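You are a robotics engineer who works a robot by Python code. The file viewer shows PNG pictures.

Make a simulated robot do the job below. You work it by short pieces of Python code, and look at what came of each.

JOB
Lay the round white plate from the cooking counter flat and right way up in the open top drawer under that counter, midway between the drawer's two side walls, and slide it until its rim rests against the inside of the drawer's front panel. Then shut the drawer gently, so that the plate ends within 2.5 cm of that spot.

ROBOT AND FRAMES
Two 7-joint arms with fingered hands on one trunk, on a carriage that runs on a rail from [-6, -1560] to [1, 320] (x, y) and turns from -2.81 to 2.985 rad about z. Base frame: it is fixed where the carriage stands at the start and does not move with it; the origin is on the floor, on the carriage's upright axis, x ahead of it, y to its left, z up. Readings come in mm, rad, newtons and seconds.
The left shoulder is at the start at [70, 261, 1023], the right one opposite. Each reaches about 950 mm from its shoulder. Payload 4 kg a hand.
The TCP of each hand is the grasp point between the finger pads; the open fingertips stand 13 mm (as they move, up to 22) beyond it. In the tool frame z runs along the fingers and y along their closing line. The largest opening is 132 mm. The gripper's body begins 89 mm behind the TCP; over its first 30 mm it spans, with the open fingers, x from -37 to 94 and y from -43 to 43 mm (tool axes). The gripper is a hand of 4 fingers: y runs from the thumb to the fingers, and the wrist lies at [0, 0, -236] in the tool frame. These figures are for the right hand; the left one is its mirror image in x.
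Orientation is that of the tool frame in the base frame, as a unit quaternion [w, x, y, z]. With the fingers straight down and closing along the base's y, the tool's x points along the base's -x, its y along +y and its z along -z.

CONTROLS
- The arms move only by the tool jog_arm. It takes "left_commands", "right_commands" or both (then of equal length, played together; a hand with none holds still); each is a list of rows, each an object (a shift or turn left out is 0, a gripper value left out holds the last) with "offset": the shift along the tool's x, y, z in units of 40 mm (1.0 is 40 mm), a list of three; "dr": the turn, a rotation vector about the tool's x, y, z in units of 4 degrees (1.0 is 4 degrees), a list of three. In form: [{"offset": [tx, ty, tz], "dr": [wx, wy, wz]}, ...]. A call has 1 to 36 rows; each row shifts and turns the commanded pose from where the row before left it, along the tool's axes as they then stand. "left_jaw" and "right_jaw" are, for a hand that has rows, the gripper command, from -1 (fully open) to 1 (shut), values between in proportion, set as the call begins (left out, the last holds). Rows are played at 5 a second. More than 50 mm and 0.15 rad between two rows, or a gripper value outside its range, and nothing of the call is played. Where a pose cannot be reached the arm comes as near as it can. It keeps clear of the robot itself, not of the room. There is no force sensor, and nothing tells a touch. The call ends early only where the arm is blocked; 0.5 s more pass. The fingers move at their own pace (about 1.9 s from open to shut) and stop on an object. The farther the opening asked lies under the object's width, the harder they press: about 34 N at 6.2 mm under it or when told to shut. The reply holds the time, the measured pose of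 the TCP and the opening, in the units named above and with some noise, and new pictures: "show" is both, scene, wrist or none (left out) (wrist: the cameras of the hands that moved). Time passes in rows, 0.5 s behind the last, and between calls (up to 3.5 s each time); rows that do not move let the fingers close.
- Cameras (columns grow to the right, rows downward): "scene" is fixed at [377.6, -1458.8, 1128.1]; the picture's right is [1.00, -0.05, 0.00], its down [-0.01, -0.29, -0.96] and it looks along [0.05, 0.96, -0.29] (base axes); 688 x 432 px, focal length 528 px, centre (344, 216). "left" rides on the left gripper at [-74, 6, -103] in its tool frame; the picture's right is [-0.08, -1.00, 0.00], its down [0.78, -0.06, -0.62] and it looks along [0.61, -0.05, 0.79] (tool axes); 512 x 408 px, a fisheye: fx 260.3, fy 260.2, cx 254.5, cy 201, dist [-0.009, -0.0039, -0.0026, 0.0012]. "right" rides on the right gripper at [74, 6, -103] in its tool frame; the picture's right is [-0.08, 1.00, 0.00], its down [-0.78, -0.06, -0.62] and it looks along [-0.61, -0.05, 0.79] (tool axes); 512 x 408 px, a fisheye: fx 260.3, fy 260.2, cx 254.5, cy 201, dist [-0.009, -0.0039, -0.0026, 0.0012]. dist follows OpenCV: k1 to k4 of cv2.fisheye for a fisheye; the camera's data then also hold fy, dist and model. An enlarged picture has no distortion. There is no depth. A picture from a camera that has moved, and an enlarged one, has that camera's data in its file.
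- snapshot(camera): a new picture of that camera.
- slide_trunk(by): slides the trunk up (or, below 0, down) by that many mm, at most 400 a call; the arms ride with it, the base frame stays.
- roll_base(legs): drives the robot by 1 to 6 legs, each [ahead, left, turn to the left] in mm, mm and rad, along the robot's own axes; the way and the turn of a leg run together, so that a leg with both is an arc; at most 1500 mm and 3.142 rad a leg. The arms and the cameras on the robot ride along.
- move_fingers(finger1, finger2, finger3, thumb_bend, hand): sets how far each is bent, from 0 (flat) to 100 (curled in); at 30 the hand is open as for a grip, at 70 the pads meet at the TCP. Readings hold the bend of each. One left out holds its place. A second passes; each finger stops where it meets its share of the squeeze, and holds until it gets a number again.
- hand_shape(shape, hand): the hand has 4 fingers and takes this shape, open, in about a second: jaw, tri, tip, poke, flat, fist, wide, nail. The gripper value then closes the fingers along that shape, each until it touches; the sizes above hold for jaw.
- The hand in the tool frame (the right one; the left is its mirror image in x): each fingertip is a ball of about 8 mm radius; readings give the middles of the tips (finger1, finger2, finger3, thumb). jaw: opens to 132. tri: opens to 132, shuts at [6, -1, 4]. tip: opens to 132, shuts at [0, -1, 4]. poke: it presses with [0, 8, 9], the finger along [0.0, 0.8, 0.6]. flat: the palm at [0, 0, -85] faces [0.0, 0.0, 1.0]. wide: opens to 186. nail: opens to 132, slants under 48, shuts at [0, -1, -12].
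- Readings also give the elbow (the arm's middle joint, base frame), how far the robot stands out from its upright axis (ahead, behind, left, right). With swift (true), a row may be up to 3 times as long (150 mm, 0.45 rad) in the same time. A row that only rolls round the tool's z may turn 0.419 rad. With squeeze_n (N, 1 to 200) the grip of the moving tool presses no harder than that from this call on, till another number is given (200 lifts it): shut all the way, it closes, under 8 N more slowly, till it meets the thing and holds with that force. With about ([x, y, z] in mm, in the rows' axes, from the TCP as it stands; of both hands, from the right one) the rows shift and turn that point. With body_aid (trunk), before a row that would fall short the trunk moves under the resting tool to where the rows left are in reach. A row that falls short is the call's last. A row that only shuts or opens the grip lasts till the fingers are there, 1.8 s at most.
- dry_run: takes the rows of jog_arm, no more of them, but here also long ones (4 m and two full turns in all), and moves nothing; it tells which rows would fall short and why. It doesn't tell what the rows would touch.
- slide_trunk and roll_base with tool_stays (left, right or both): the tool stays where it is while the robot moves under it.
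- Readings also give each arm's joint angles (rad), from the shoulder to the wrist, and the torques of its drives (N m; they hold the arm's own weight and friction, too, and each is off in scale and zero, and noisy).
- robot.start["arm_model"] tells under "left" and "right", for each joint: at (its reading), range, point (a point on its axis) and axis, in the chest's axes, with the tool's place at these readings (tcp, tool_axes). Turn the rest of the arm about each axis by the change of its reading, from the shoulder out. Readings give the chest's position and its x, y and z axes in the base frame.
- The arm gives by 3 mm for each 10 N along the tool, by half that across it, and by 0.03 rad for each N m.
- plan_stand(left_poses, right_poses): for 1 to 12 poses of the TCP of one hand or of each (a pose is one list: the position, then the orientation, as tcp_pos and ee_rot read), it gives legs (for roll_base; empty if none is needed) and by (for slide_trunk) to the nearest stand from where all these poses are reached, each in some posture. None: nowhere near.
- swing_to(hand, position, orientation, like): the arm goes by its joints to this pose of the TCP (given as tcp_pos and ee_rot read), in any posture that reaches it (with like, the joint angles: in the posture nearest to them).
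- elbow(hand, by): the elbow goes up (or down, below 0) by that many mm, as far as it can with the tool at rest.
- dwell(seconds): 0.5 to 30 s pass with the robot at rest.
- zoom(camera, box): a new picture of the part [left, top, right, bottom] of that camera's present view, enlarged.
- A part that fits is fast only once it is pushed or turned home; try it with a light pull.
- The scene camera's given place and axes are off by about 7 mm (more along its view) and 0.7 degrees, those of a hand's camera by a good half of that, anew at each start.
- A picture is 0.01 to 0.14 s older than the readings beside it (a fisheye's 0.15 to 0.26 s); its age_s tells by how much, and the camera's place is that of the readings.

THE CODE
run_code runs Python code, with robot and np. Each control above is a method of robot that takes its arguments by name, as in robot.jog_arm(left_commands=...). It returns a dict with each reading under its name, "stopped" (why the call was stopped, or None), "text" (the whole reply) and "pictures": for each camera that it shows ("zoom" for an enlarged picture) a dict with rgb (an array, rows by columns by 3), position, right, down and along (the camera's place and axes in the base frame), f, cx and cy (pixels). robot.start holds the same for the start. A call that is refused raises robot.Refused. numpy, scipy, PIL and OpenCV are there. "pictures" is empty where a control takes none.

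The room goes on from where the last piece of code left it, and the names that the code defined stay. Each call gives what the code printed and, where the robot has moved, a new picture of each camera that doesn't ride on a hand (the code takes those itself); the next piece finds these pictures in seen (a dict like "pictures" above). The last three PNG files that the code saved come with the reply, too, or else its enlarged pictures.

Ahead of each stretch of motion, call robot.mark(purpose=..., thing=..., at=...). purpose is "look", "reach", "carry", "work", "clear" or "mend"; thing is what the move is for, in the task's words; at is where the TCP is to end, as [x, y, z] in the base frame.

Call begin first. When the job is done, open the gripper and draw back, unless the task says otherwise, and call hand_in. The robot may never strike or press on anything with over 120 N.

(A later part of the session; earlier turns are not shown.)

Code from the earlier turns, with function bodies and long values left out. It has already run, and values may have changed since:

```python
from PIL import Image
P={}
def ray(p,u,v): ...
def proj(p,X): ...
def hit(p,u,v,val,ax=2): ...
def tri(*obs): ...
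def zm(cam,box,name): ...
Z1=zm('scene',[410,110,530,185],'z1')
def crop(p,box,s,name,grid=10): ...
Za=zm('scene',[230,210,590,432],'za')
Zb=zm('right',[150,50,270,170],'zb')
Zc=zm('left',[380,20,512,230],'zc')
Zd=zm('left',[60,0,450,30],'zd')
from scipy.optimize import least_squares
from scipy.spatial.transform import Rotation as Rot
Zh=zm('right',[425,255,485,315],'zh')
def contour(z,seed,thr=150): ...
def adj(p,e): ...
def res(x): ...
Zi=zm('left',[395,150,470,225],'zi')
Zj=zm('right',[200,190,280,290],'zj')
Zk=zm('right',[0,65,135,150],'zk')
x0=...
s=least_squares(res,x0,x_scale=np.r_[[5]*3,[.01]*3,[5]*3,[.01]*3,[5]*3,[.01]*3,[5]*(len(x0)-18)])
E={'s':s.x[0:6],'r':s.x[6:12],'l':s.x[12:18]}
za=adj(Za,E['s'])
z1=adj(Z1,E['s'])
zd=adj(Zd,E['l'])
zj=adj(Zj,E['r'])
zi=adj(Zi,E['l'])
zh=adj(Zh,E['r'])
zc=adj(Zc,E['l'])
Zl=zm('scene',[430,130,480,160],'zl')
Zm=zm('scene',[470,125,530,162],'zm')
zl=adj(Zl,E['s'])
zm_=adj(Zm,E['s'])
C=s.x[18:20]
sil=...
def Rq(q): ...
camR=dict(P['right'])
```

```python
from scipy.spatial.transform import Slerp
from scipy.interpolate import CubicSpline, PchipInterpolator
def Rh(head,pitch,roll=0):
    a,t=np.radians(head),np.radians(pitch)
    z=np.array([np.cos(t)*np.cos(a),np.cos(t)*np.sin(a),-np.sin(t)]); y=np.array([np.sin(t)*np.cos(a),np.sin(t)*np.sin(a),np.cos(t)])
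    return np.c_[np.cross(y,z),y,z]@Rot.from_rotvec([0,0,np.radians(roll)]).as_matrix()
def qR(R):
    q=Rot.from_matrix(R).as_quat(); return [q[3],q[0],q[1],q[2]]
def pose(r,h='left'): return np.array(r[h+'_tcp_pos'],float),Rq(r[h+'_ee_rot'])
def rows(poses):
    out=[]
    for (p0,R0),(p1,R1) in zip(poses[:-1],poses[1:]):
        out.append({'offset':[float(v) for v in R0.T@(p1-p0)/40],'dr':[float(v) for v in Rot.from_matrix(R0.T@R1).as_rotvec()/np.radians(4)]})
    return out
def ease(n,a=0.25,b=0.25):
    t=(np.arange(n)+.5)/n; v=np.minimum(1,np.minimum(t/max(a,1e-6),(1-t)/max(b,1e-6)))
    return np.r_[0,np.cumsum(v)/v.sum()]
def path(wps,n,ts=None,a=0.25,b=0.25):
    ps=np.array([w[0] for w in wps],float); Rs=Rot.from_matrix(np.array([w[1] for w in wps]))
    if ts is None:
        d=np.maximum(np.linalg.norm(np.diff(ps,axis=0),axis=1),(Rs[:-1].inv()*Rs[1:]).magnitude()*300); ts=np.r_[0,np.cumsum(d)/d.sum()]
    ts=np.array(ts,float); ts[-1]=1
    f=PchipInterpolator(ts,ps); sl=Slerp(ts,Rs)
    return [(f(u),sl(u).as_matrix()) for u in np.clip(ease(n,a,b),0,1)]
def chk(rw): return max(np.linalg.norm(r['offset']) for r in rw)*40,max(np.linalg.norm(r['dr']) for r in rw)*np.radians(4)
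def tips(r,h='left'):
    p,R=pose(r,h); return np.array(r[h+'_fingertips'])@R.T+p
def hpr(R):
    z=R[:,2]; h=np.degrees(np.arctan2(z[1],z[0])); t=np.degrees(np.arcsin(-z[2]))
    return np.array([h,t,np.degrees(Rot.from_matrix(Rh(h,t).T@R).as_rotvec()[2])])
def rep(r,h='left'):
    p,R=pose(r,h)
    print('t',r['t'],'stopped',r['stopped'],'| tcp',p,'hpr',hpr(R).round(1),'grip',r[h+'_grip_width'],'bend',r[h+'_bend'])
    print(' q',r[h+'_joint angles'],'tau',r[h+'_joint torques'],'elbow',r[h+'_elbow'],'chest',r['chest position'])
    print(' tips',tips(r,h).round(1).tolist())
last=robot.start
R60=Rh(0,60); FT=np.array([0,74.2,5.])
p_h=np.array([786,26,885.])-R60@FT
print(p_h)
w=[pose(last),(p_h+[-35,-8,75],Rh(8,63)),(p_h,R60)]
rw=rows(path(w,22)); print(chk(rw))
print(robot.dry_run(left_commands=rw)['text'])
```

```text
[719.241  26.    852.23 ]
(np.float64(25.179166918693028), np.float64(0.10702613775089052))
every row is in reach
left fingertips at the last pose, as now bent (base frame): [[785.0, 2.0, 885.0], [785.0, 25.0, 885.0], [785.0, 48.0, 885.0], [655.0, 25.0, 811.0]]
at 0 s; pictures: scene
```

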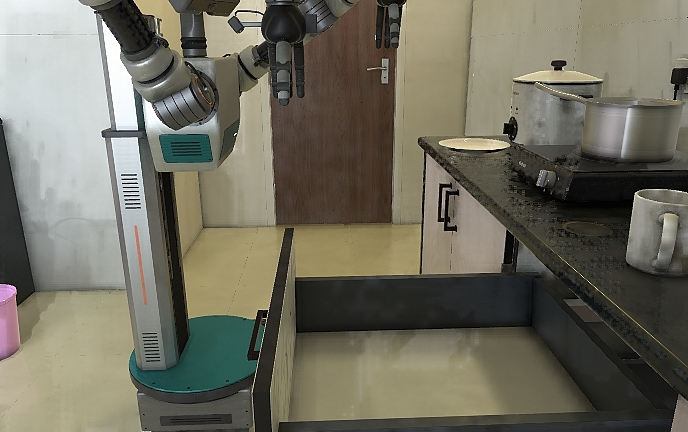

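```python
robot.mark(purpose='reach',thing='round white plate',at=p_h.tolist())
last=robot.jog_arm(left_commands=rw,show='wrist'); rep(last)
def save(p,name,s=2):
    Image.fromarray(p['rgb']).resize((int(p['rgb'].shape[1]*s),int(p['rgb'].shape[0]*s)),Image.LANCZOS).save(name+'.png')
L1=robot.snapshot(camera='left')['pictures']['left']; save(L1,'l1')
S1=zm('scene',[390,90,530,180],'s1')
```

```text
t 4.9 stopped None | tcp [719.2  24.9 852.9] hpr [ 0.2 60.1  0.2] grip 131.8 bend [30.0, 30.0, 30.0, 30.0]
 q [1.796, 0.209, -1.782, 1.194, -1.754, 1.218, -2.094] tau [22.56, 0.06, 7.14, -1.71, 0.36, -0.27, 0.11] elbow [433.8, 310.1, 1100.0] chest [-0.3, -0.9, 1023.1]
 tips [[786.0, 1.2, 885.6], [786.2, 24.7, 885.5], [786.1, 47.6, 885.3], [655.3, 24.9, 811.3]]
s1 (432, 688, 3) {'position': array([  377.6, -1458.8,  1128.1]), 'right': array([ 0.999, -0.051,  0.   ]), 'down': array([-0.015, -0.288, -0.958]), 'along': array([ 0.049,  0.956, -0.288]), 'f': 2534.2, 'cx': -212.8, 'cy': 604.8, 'age_s': 0.022}
at 5 s; pictures: scene, l1.png, s1.png
```

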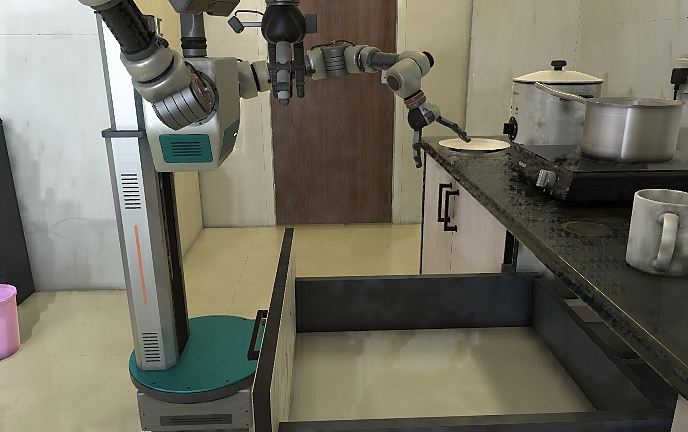

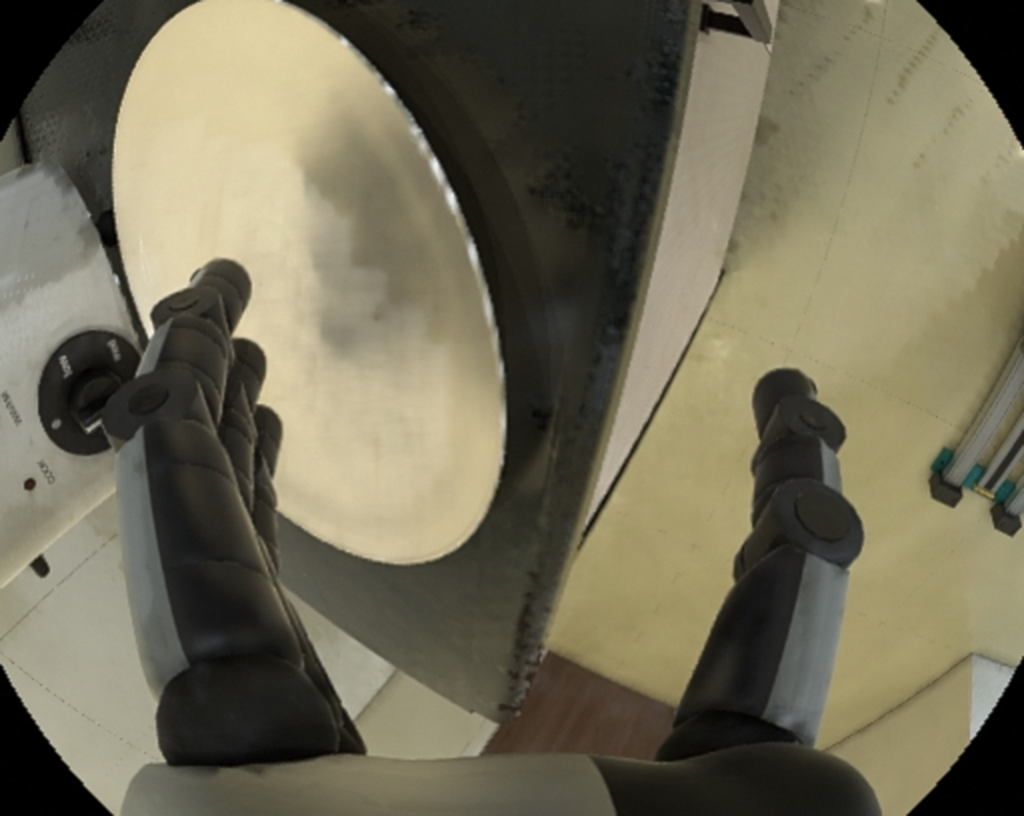

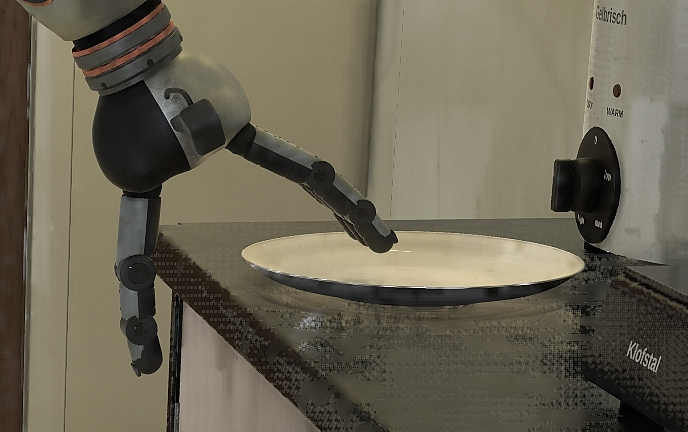

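```python
s1=adj(S1,E['s']); p,R=pose(last)
T=tips(last)
print([proj(s1,t).round(1) for t in T])
for n,(u,v),y in [('f tip',(381,238),1),('f dip',(363,211),-8),('f pip',(321,175),-8),('f base',(240,140),0),('t tip',(147,360),25),('t dip',(141,329),14),('t pip',(136,274),14),('t base',(140,190),25)]:
    X=hit(s1,u,v,y,1); print(n,X.round(1),(R.T@(X-p)).round(1))
def adjh(pic,R,e_tool):
    return adj(pic,np.r_[R@e_tool[:3],R@e_tool[3:]])
R0=Rq(robot.start['left_ee_rot']); eL=np.r_[R0.T@E['l'][:3],R0.T@E['l'][3:]]
l1=adjh(L1,R,eL)
c=contour(L1,(190,200),175)
c=c[((c[:,0]>150)|(c[:,1]<120))&(c[:,1]>6)]
g=L1['rgb'].copy()
pts=np.array([(57,80),(60,55),(70,27),(85,10),(160,10),(183,32),(208,64),(228,100),(243,142),(251,185),(253,215),(250,238),(241,261),(228,275),(207,282),(185,280),(160,270),(58,110),(62,135)])
def fitc(pic,pts,x0,fixR=None):
    f=lambda x:[np.hypot(*(hit(pic,u,v,x[2])[:2]-x[:2]))-(fixR or x[3]) for u,v in pts]
    o=least_squares(f,x0,loss='soft_l1'); return o.x,np.round(o.fun,1)
print(fitc(l1,pts,[811,26,870,99.6],99.6))
for a in np.arange(0,360,3):
    u,v=proj(l1,[811+99.6*np.cos(np.radians(a)),26.2+99.6*np.sin(np.radians(a)),869.8]).round().astype(int)
    if 0<=v<408 and 0<=u<512: g[v,u]=[255,0,0]
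for t in T:
    u,v=proj(l1,t).round().astype(int); g[v-1:v+2,u-1:u+2]=[0,255,0]
for x_,z_,col in [(695,850,[0,255,255]),(688,840,[255,0,255])]:
  for y in range(-100,300,10):
    u,v=proj(l1,[x_,y,z_]).round().astype(int)
    if 0<=v<408 and 0<=u<512: g[v,u]=col
save({'rgb':g},'l1o')
```

```text
[array([382., 238.]), array([371.6, 232. ]), array([361.3, 226.3]), array([148.5, 358.7])]
f tip [785.4   1.  885.6] [-23.9  73.7   4.6]
f dip [771.3  -8.  903. ] [-32.9  70.2 -17.5]
f pip [745.6  -8.  924.1] [-32.8  58.4 -48.6]
f base [699.4   0.  943.8] [-24.8  28.2 -88.7]
t tip [654.5  25.  810.5] [  0.1 -77.2   4.5]
t dip [648.2  14.  831.6] [-10.9 -72.2 -17. ]
t pip [644.1  14.  864.6] [-10.9 -59.3 -47.6]
t base [646.9  25.  912.4] [  0.2 -33.  -87.6]
(array([809.317,  28.269, 869.286,  99.6  ]), array([-1.1, -0.4,  0.5, -0.5,  0.3, -0.3,  0.1,  0.5,  0.4, -0. ,  0.2, -0. , -0.1, -0.2, -0.5, -0.4,  0.5, -0.1,  2.9]))
at 5 s; pictures: l1o.png
```

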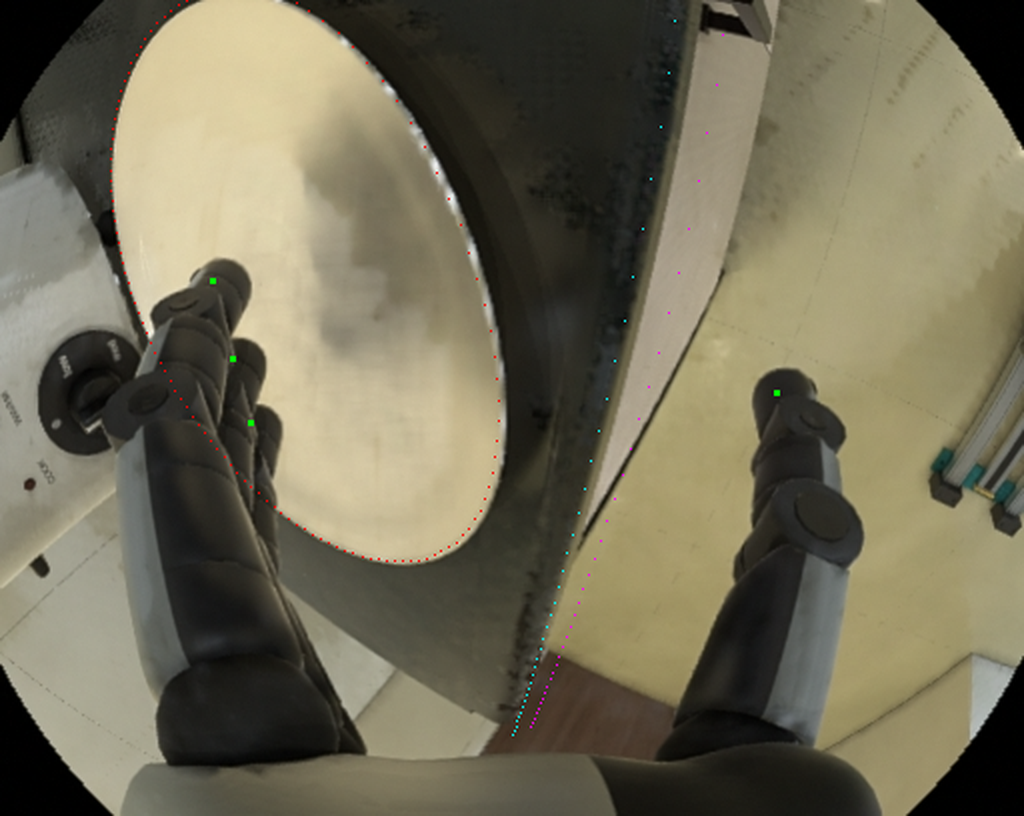

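```python
cmd=(p_h.copy(),R60)
tgt=(p_h+[0,2,-24.5],R60)
rw=rows(path([cmd,tgt],6,a=0.2,b=0.6))
robot.mark(purpose='reach',thing='round white plate',at=tgt[0].tolist())
last=robot.jog_arm(left_commands=rw); rep(last); cmd=tgt; print(cmd[0]); print(last['left_fingertips'])
S2=zm('scene',[430,115,500,160],'s2')
```

```text
t 6.4 stopped None | tcp [718.6  26.9 828.7] hpr [-0.1 59.7  0.4] grip 131.9 bend [29.0, 29.0, 29.0, 30.0]
 q [1.766, 0.216, -1.799, 1.211, -1.787, 1.183, -2.073] tau [20.34, 1.55, 6.08, -1.58, 0.35, 0.39, 0.25] elbow [432.4, 311.7, 1089.2] chest [-0.8, -1.1, 1023.2]
 tips [[786.3, 4.0, 861.7], [786.1, 26.5, 862.2], [785.4, 49.6, 861.2], [655.0, 27.4, 786.7]]
[719.241  28.    827.73 ]
[[-22.4, 75.3, 5.6], [0.1, 75.2, 5.1], [23.2, 73.9, 5.6], [0.0, -76.1, 4.2]]
s2 (432, 688, 3) {'position': array([  377.6, -1458.8,  1128.1]), 'right': array([ 0.999, -0.051,  0.   ]), 'down': array([-0.015, -0.288, -0.958]), 'along': array([ 0.049,  0.956, -0.288]), 'f': 5068.4, 'cx': -817.6, 'cy': 969.6, 'age_s': 0.023}
at 6 s; pictures: scene, s2.png
```

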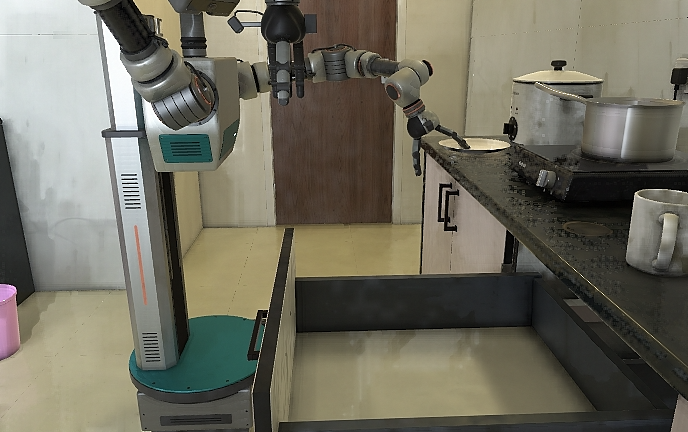

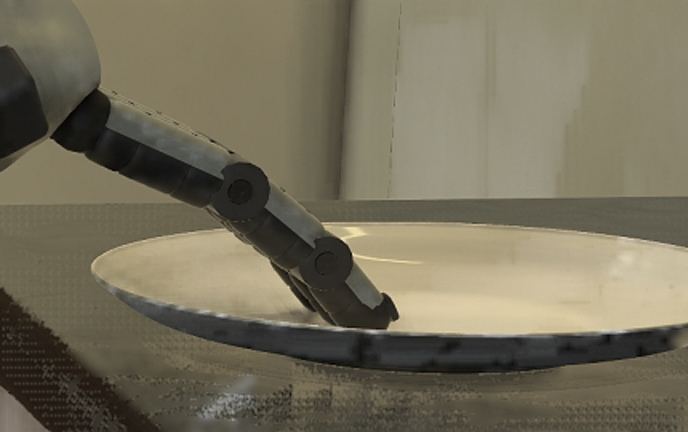

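```python
a=(cmd[0]+[-1,0,-2.2],R60); tgt=(cmd[0]+[-62,0,-2.2],R60)
rw=rows([cmd]+path([a,tgt],11,a=0.3,b=0.3))
robot.mark(purpose='work',thing='round white plate',at=tgt[0].tolist())
last=robot.jog_arm(left_commands=rw); rep(last); cmd=tgt; print(cmd[0]); print(last['left_fingertips'])
S3=zm('scene',[395,110,505,180],'s3')
L3=robot.snapshot(camera='left')['pictures']['left']; save(L3,'l3')
```

```text
t 9.3 stopped None | tcp [659.1  26.2 828.6] hpr [ 0.2 59.1  0.1] grip 132.1 bend [28.0, 29.0, 29.0, 29.0]
 q [1.82, 0.269, -1.831, 1.464, -1.827, 1.216, -1.864] tau [16.06, -2.87, 5.71, 0.82, 2.41, 0.48, -0.08] elbow [427.1, 334.1, 1107.2] chest [-2.0, 0.8, 1024.2]
 tips [[727.6, 2.8, 863.9], [726.2, 26.4, 862.9], [725.3, 49.5, 861.8], [596.0, 26.1, 785.9]]
[657.241  28.    825.53 ]
[[-23.5, 76.9, 4.9], [0.1, 75.2, 5.1], [23.2, 73.9, 5.6], [0.0, -76.1, 4.2]]
s3 (432, 688, 3) {'position': array([  377.6, -1458.8,  1128.1]), 'right': array([ 0.999, -0.051,  0.   ]), 'down': array([-0.015, -0.288, -0.958]), 'along': array([ 0.049,  0.956, -0.288]), 'f': 3258.3, 'cx': -310.2, 'cy': 654.2, 'age_s': 0.05}
at 9 s; pictures: scene, s3.png, l3.png
```

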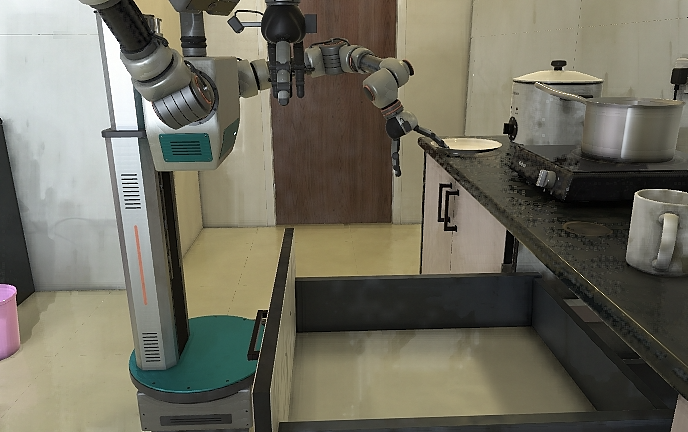

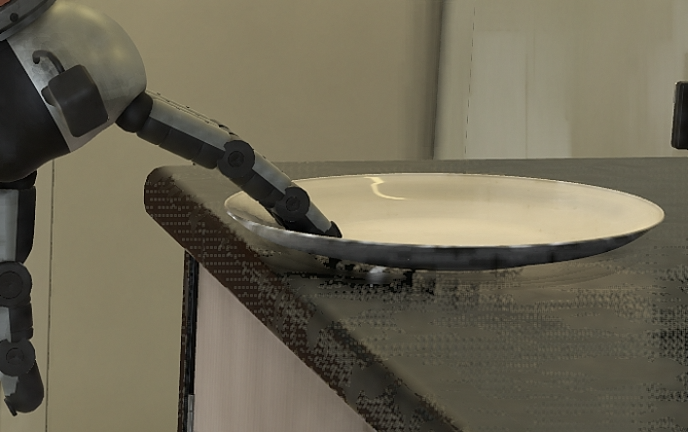

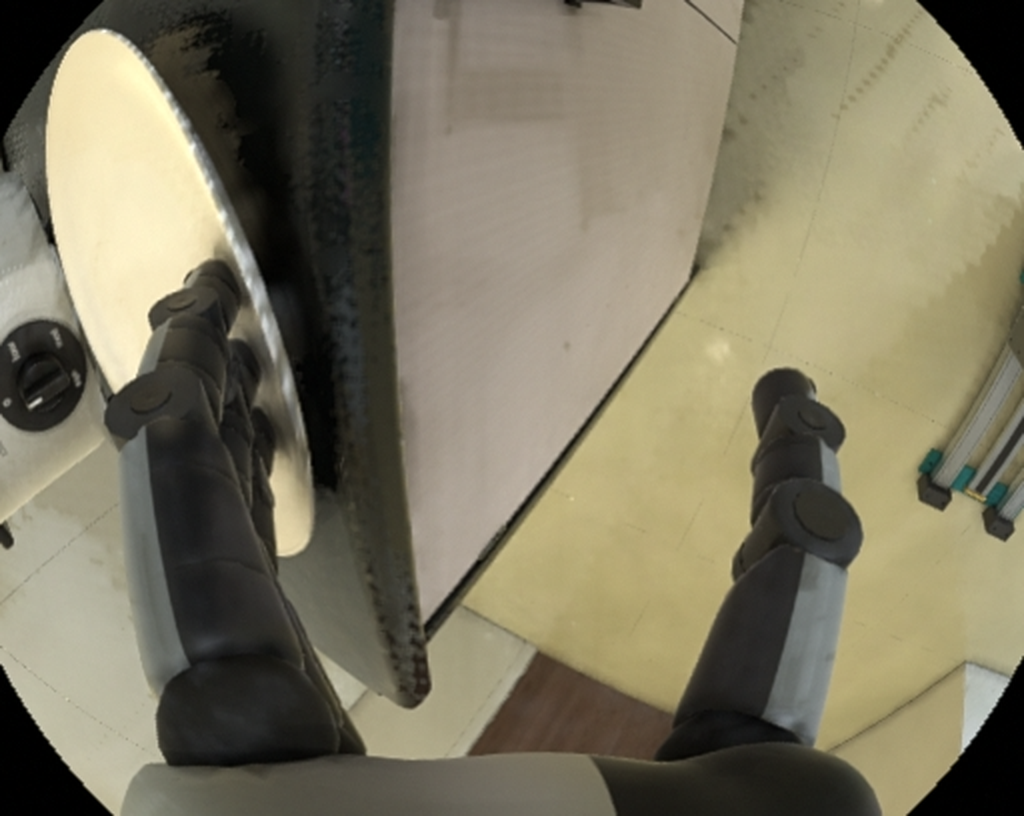

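```python
def ringpts(x,R_=99.6,n=720):
    a=np.linspace(0,2*np.pi,n,endpoint=False)
    M=Rot.from_rotvec([x[3],x[4],0]).as_matrix()
    return x[:3]+np.c_[R_*np.cos(a),R_*np.sin(a),0*a]@M.T
def projn(p,X):
    d=np.array(X,float)-p['position']
    x,y,z=d@p['right'],d@p['down'],d@p['along']
    if p.get('model')=='fisheye':
        r=np.hypot(x,y); th=np.arctan2(r,z);k=p['dist']
        rd=th*(1+k[0]*th**2+k[1]*th**4+k[2]*th**6+k[3]*th**8)
        return np.c_[p['cx']+p['f']*rd*x/r,p['cy']+p['fy']*rd*y/r]
    return np.c_[p['cx']+p['f']*x/z,p['cy']+p.get('fy',p['f'])*y/z]
def fitplate(obs,x0):
    def f(x):
        X=ringpts(x,n=2000); out=[]
        for pic,pts,w in obs:
            uv=projn(pic,X); t=np.roll(uv,-1,0)-np.roll(uv,1,0); t/=np.linalg.norm(t,axis=1)[:,None]
            for q in np.array(pts,float):
                i=np.argmin(((uv-q)**2).sum(1)); d=q-uv[i]; out.append((d[0]*t[i,1]-d[1]*t[i,0])/w)
        return np.array(out)
    o=least_squares(f,np.array(x0,float),x_scale=[1,1,1,.01,.01],loss='soft_l1')
    print('plate',o.x[:3].round(1),'tilt about x,y (deg)',np.degrees(o.x[3:]).round(1),'rms',np.sqrt(np.mean(o.fun**2)).round(2))
    return o.x
def overlay(pic,x,name,s=1):
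    g=np.array(Image.fromarray(pic['rgb']).resize((int(pic['rgb'].shape[1]*s),int(pic['rgb'].shape[0]*s)),Image.LANCZOS))
    for u,v in ((projn(pic,ringpts(x,n=120))+.5)*s-.5).round().astype(int):
        if 0<=v<g.shape[0]-1 and 0<=u<g.shape[1]-1: g[v:v+2,u:u+2]=[255,0,0]
    Image.fromarray(g).save(name+'.png')
s3=adj(S3,E['s']); l3=adjh(L3,pose(last)[1],eL)
c=contour(S3,(480,210),140); cs=c[c[:,0]>350][::12]
cs=np.r_[cs,[(225,206),(240,219),(270,230),(310,177)]]
pl=np.array([(46,130),(55,65),(80,35),(105,28),(140,52),(190,125),(230,210),(270,305),(300,400),(314,490),(308,545),(290,557),(55,240),(80,340)])/2
xp=fitplate([(s3,cs,1),(l3,pl,1.5)],[785,26,872,0,-0.03])
overlay(s3,xp,'o1'); overlay(l3,xp,'o2',2)
print(hit(l3,197,100,815),hit(l3,205,250,815),hit(l3,197,20,815), hit(l3,197,100,820),hit(l3,197,100,810))
```

```text
plate [787.5  28.7 869.8] tilt about x,y (deg) [ 0.  -0.5] rms 0.99
[705.974  -6.846 815.   ] [705.809 114.295 815.   ] [706.743 -51.484 815.   ] [701.396  -8.787 820.   ] [710.553  -4.905 810.   ]
at 9 s; pictures: o1.png, o2.png
```

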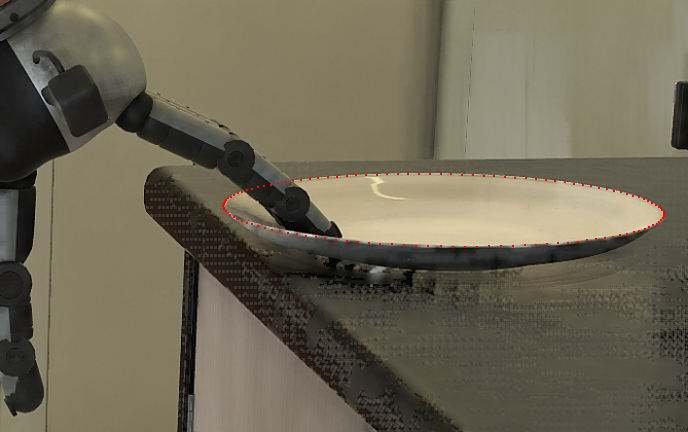

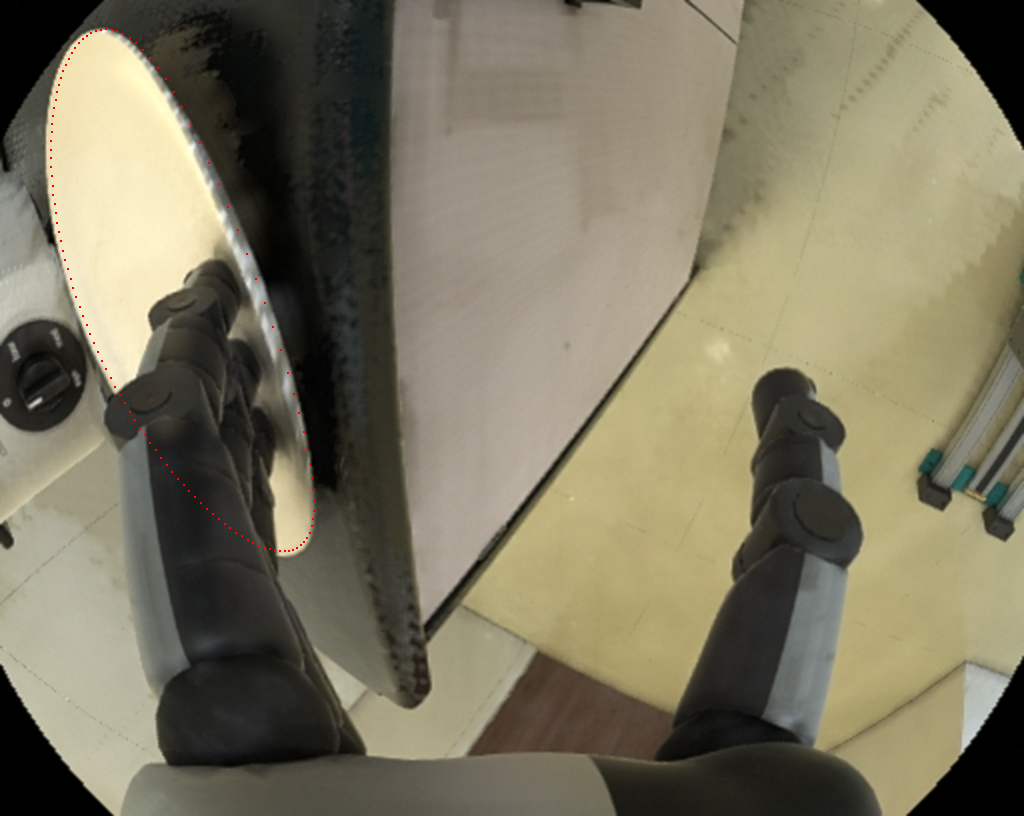

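```python
tgt=(cmd[0]+[-35,0,0],R60)
rw=rows(path([cmd,tgt],8,a=0.3,b=0.3))
robot.mark(purpose='work',thing='round white plate',at=tgt[0].tolist())
last=robot.jog_arm(left_commands=rw); rep(last); cmd=tgt; print(cmd[0]); print(last['left_fingertips'])
S4=zm('scene',[385,110,495,180],'s4')
L4=robot.snapshot(camera='left')['pictures']['left']; save(L4,'l4')
```

```text
t 11.2 stopped None | tcp [625.4  27.  829.8] hpr [-0.2 59.2 -0.1] grip 132.0 bend [30.0, 30.0, 30.0, 30.0]
 q [1.845, 0.291, -1.833, 1.59, -1.843, 1.248, -1.768] tau [15.41, -0.37, 4.66, 0.05, 2.3, 0.4, 0.06] elbow [424.8, 338.2, 1113.9] chest [-2.0, 0.7, 1024.2]
 tips [[691.7, 4.1, 863.8], [692.2, 25.6, 863.4], [691.8, 49.8, 863.6], [562.2, 27.1, 787.3]]
[622.241  28.    825.53 ]
[[-22.8, 74.4, 4.7], [-1.3, 74.6, 5.3], [22.9, 74.3, 4.9], [0.0, -76.1, 4.2]]
s4 (432, 688, 3) {'position': array([  377.6, -1458.8,  1128.1]), 'right': array([ 0.999, -0.051,  0.   ]), 'down': array([-0.015, -0.288, -0.958]), 'along': array([ 0.049,  0.956, -0.288]), 'f': 3258.3, 'cx': -248.5, 'cy': 654.2, 'age_s': 0.034}
at 11 s; pictures: scene, s4.png, l4.png
```

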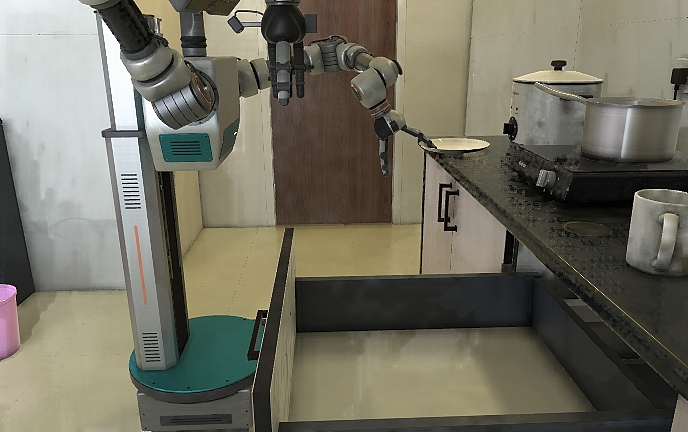

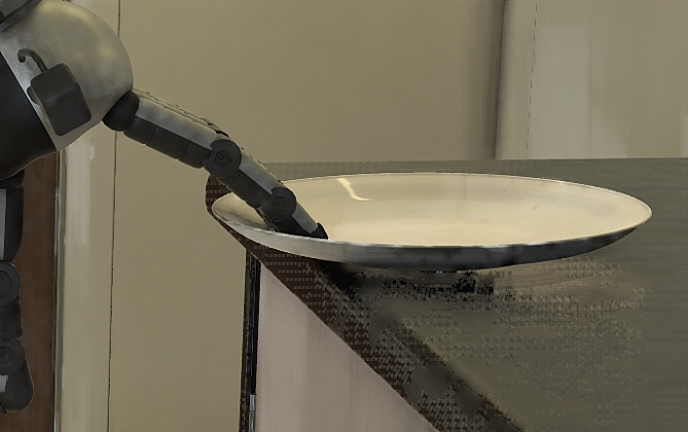

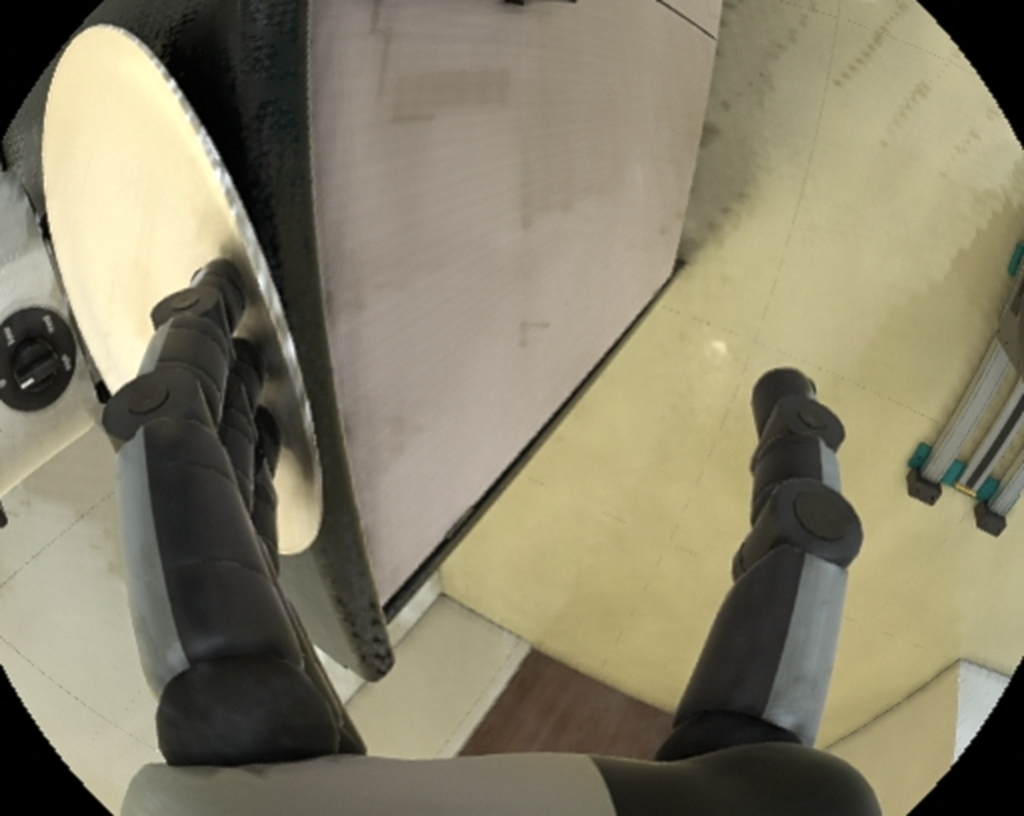

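```python
s4=adj(S4,E['s']); l4=adjh(L4,pose(last)[1],eL)
c=contour(S4,(480,210),140); cs=c[c[:,0]>350][::12]
cs=np.r_[cs,[(213,208),(228,221),(260,231),(300,178)]]
pl=np.array([(42,150),(52,70),(78,33),(102,25),(140,48),(192,122),(236,205),(278,300),(308,400),(322,490),(314,540),(292,555),(52,245),(78,345)])/2
xp=fitplate([(s4,cs,1),(l4,pl,1.5)],[755,26,872,0,-0.03])
overlay(s4,xp,'o1'); overlay(l4,xp,'o2',2)
# lower edge of the counter: two-view intersection
for z in [815,820,825,830]:
    print(z,hit(l3,197,100,z)[0].round(1),hit(l4,158,100,z)[0].round(1),hit(l1,334,100,z)[0].round(1), hit(s4,300,307,z).round(1))
```

```text
plate [752.8  28.2 870.5] tilt about x,y (deg) [ 0.  -0.9] rms 1.17
815 706.0 707.0 698.0 [705.2  75.1 815. ]
820 701.4 700.8 697.0 [699.8  50.4 820. ]
825 696.8 694.5 696.1 [694.5  25.7 825. ]
830 692.2 688.3 695.1 [689.1   1.  830. ]
at 11 s; pictures: o1.png, o2.png
```

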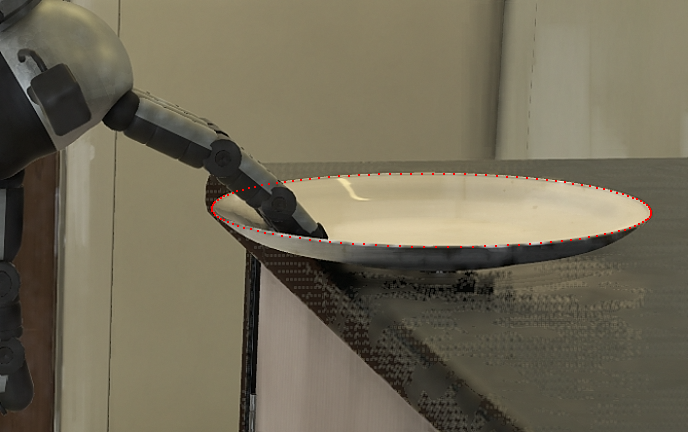

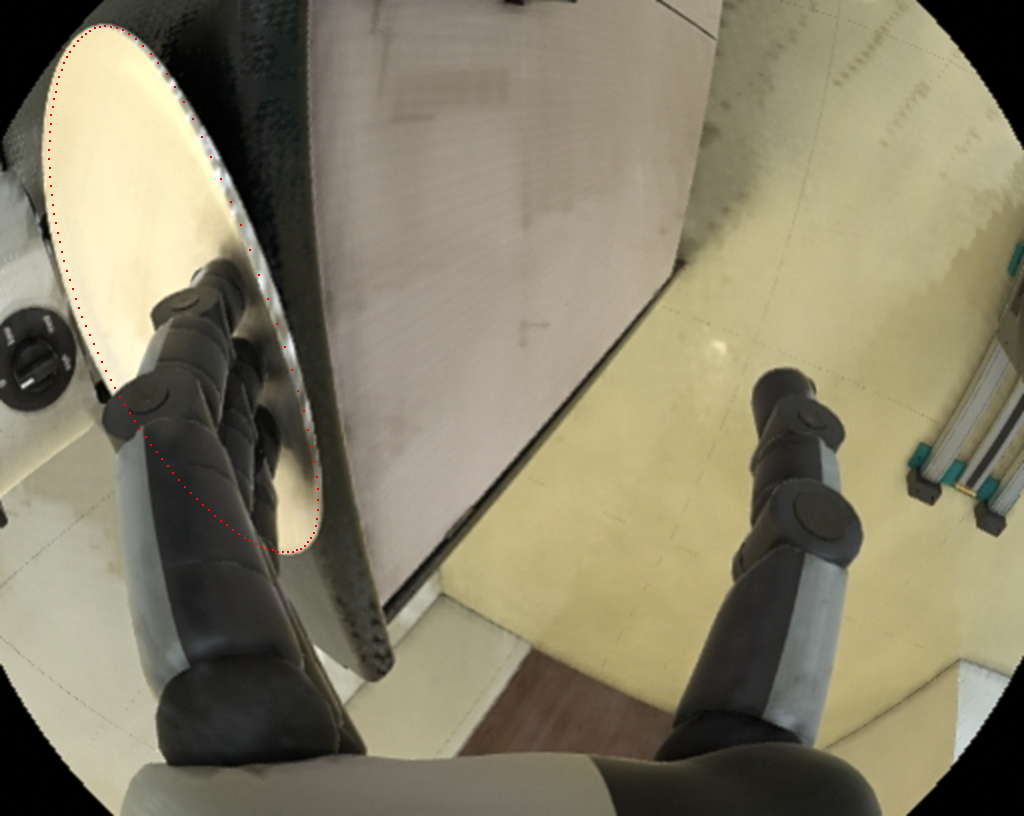

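```python
a=(np.array([657,28.5,857.]),Rh(0,38)); tgt=(np.array([671,28.5,859.5]),Rh(0,28))
robot.mark(purpose='reach',thing='round white plate',at=tgt[0].tolist())
rw=rows(path([cmd,(cmd[0]+[5,0,10],Rh(0,57)),a],7,a=0.3,b=0.15)); print(chk(rw))
last=robot.jog_arm(left_commands=rw)
rw=rows(path([a,tgt],6,a=0.15,b=0.5))
last=robot.jog_arm(left_commands=rw,left_jaw=0.5); rep(last); cmd=tgt; print(last['left_fingertips'])
S5=zm('scene',[385,115,465,165],'s5')
L5=robot.snapshot(camera='left')['pictures']['left']; save(L5,'l5')
```

```text
(np.float64(9.662831069439811), np.float64(0.07073176442292817))
t 14.6 stopped None | tcp [671.2  27.6 858.4] hpr [-0.2 28.3  0. ] grip 51.3 bend [58.0, 58.0, 58.0, 51.0]
 q [1.887, 0.239, -1.937, 1.791, -2.45, 1.309, -1.323] tau [19.27, 0.16, 8.01, -2.49, -0.48, 0.15, 0.06] elbow [425.1, 319.8, 1129.3] chest [-1.7, 0.8, 1024.2]
 tips [[689.2, 4.9, 878.5], [689.4, 26.9, 879.8], [689.6, 50.6, 879.8], [655.2, 28.0, 819.0]]
[[-22.6, 26.3, 6.4], [-0.6, 27.5, 5.9], [23.1, 27.5, 6.0], [0.3, -42.3, 4.6]]
s5 (432, 688, 3) {'position': array([  377.6, -1458.8,  1128.1]), 'right': array([ 0.999, -0.051,  0.   ]), 'down': array([-0.015, -0.288, -0.958]), 'along': array([ 0.049,  0.956, -0.288]), 'f': 4540.5, 'cx': -352.6, 'cy': 869.6, 'age_s': 0.051}
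at 15 s; pictures: scene, s5.png, l5.png
```

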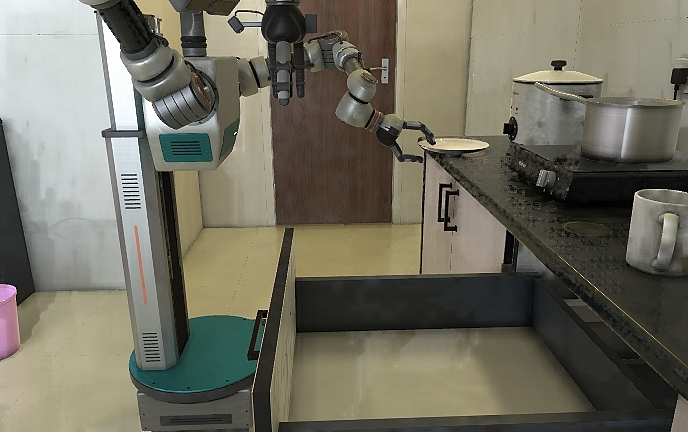

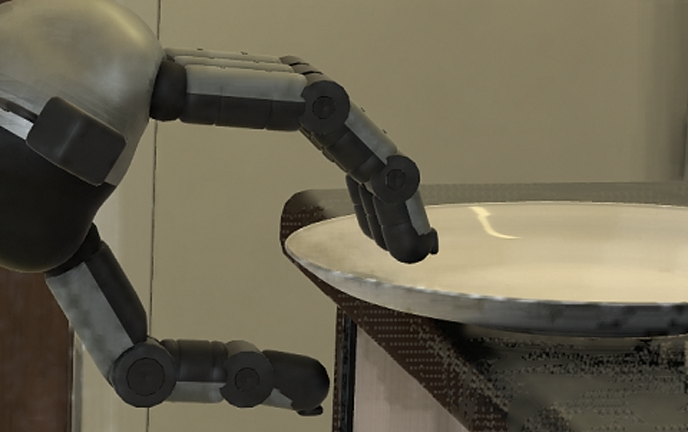

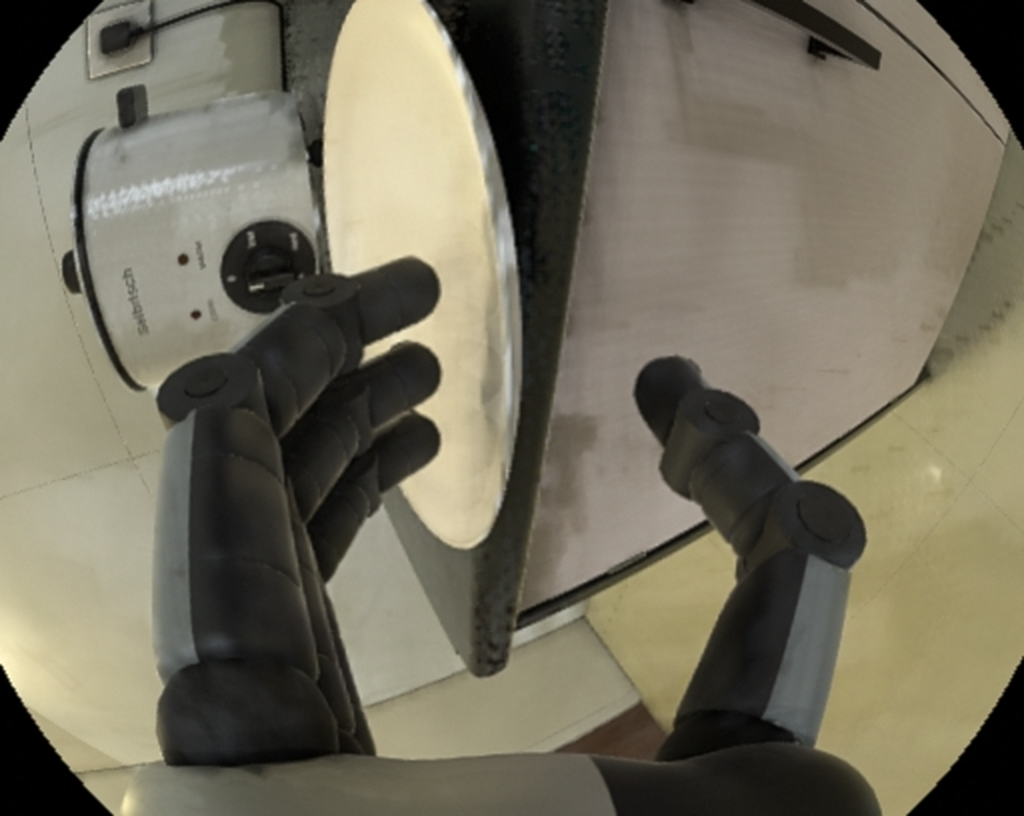

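```python
r=robot.snapshot(camera='left'); rep(r); print(r['left_fingertips'])
p,R=pose(r); s5=adj(S5,E['s'])
for n,(u,v),y in [('f tip',(410,241),5),('f dip',(396,179),-4),('f pip',(322,106),-4),('f base',(165,90),5),('t tip',(304,379),28),('t dip',(248,379),17),('t pip',(146,377),17),('t base',(65,255),28)]:
    X=hit(s5,u,v,y,1); print(n,X.round(1),(R.T@(X-p)).round(1))
S6=zm('scene',[370,105,450,175],'s6')
```

```text
Traceback (most recent call last):
  File "code20", line 2, in <module>
    r=robot.snapshot(camera='left'); rep(r); print(r['left_fingertips'])
                                     ~~~^^^
  File "code11", line 33, in rep
    p,R=pose(r,h)
        ~~~~^^^^^
  File "code11", line 10, in pose
    def pose(r,h='left'): return np.array(r[h+'_tcp_pos'],float),Rq(r[h+'_ee_rot'])
                                          ~^^^^^^^^^^^^^^
KeyError: 'left_tcp_pos'
at 15 s; pictures: none, as the robot has not moved
```

```python
print(r.keys()); print(r['text'])
p,R=pose(last); s5=adj(S5,E['s'])
for n,(u,v),y in [('f tip',(410,241),5),('f dip',(396,179),-4),('f pip',(322,106),-4),('f base',(165,90),5),('t tip',(304,379),28),('t dip',(248,379),17),('t pip',(146,377),17),('t base',(65,255),28)]:
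    X=hit(s5,u,v,y,1); print(n,X.round(1),(R.T@(X-p)).round(1))
S6=zm('scene',[370,105,450,175],'s6')
```

```text
dict_keys(['stopped', 'text', 'taken', 'pictures'])
taken
f tip [687.4   5.  877.2] [-22.5  24.3   5.4]
f dip [680.1  -4.  899. ] [-31.6  40.  -11.4]
f pip [655.1  -4.  922.9] [-31.6  49.2 -44.7]
f base [605.6   5.  927.5] [-22.8  29.8 -90.5]
t tip [658.5  28.  827.5] [  0.4 -33.2   3.5]
t dip [637.6  17.  830. ] [-10.7 -40.9 -16.1]
t pip [603.5  17.  831.3] [-10.8 -55.9 -46.7]
t base [577.3  28.  870.6] [  0.1 -33.8 -88.4]
s6 (432, 688, 3) {'position': array([  377.6, -1458.8,  1128.1]), 'right': array([ 0.999, -0.051,  0.   ]), 'down': array([-0.015, -0.288, -0.958]), 'along': array([ 0.049,  0.956, -0.288]), 'f': 3258.3, 'cx': -63.3, 'cy': 685.0, 'age_s': 0.051}
at 15 s; pictures: s6.png
```

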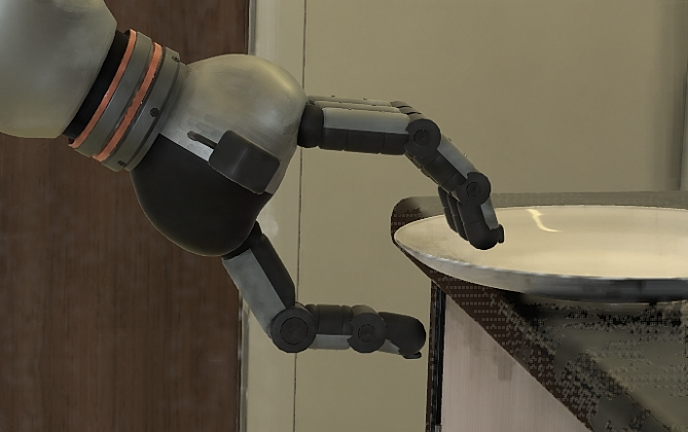

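```python
tgt=(np.array([672.5,28.8,860.5]),Rh(0,20))
robot.mark(purpose='reach',thing='round white plate',at=tgt[0].tolist())
rw=rows(path([cmd,tgt],3,a=0.3,b=0.3))
last=robot.jog_arm(left_commands=rw,left_jaw=0.62)
last=robot.jog_arm(left_commands=[{'offset':[0,0,0]}],left_jaw=1); rep(last); cmd=tgt; print(last['left_fingertips'])
S7=zm('scene',[385,110,495,180],'s7')
L7=robot.snapshot(camera='left')['pictures']['left']; save(L7,'l7')
```

```text
t 17.4 stopped None | tcp [671.8  27.6 862.2] hpr [-0.1 19.8 -0. ] grip 1.2 bend [70.0, 70.0, 70.0, 70.0]
 q [1.881, 0.202, -1.991, 1.843, -2.62, 1.396, -1.192] tau [18.64, 0.43, 6.88, -2.01, -0.18, 0.32, 0.08] elbow [424.7, 308.4, 1125.9] chest [-0.9, -0.2, 1022.4]
 tips [[679.4, 5.4, 868.2], [679.0, 27.4, 866.3], [679.2, 50.4, 867.4], [672.1, 28.1, 853.7]]
[[-22.2, 8.2, 5.2], [-0.2, 6.3, 5.4], [22.8, 7.4, 5.2], [0.5, -7.9, 3.2]]
s7 (432, 688, 3) {'position': array([  377.6, -1458.8,  1128.1]), 'right': array([ 0.999, -0.051,  0.   ]), 'down': array([-0.015, -0.288, -0.958]), 'along': array([ 0.049,  0.956, -0.288]), 'f': 3258.3, 'cx': -248.5, 'cy': 654.2, 'age_s': 0.035}
at 17 s; pictures: scene, s7.png, l7.png
```

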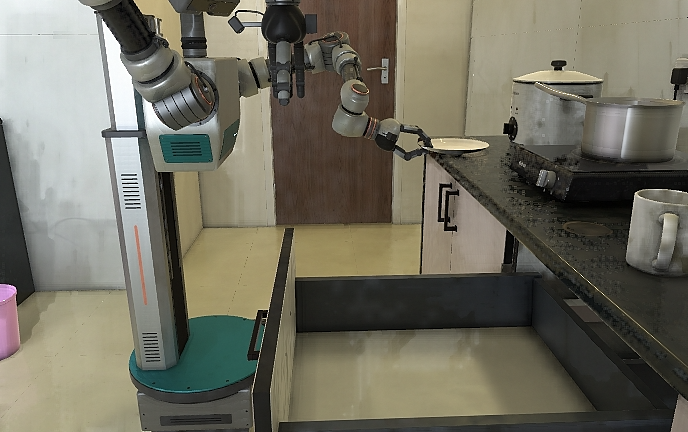

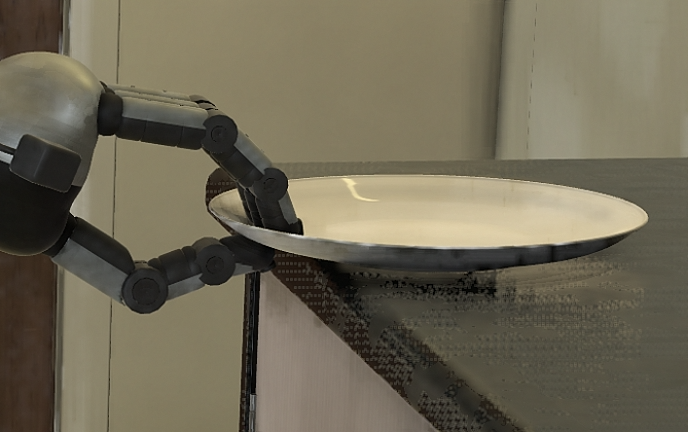

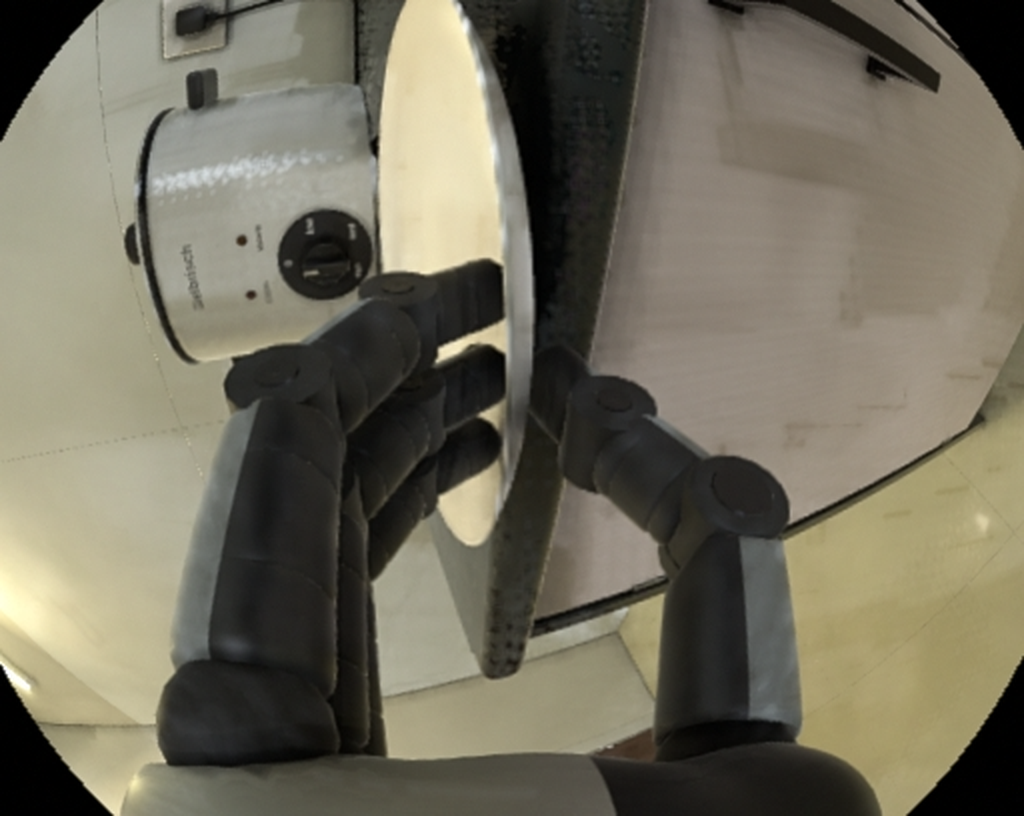

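```python
tgt=(cmd[0]+[-4,0,32],Rh(0,17))
robot.mark(purpose='carry',thing='round white plate',at=tgt[0].tolist())
rw=rows(path([cmd,tgt],6,a=0.4,b=0.3))
last=robot.jog_arm(left_commands=rw); rep(last); cmd=tgt; print(last['left_fingertips'])
S8=zm('scene',[385,100,495,170],'s8')
L8=robot.snapshot(camera='left')['pictures']['left']; save(L8,'l8')
```

```text
t 19.1 stopped None | tcp [668.4  26.8 892.6] hpr [ 0.3 17.4 -0.2] grip 2.0 bend [70.0, 70.0, 70.0, 70.0]
 q [1.929, 0.206, -1.97, 1.874, -2.611, 1.436, -1.19] tau [19.89, 2.34, 8.8, -2.74, -1.29, 0.47, -0.03] elbow [418.9, 308.3, 1142.9] chest [-0.8, -0.2, 1022.4]
 tips [[675.8, 3.9, 899.7], [676.0, 26.9, 898.5], [675.8, 50.1, 899.4], [668.4, 26.0, 884.9]]
[[-23.0, 8.9, 4.8], [0.0, 7.9, 5.5], [23.2, 8.8, 5.2], [-0.8, -7.3, 2.3]]
s8 (432, 688, 3) {'position': array([  377.6, -1458.8,  1128.1]), 'right': array([ 0.999, -0.051,  0.   ]), 'down': array([-0.015, -0.288, -0.958]), 'along': array([ 0.049,  0.956, -0.288]), 'f': 3258.3, 'cx': -248.5, 'cy': 715.9, 'age_s': 0.035}
at 19 s; pictures: scene, s8.png, l8.png
```

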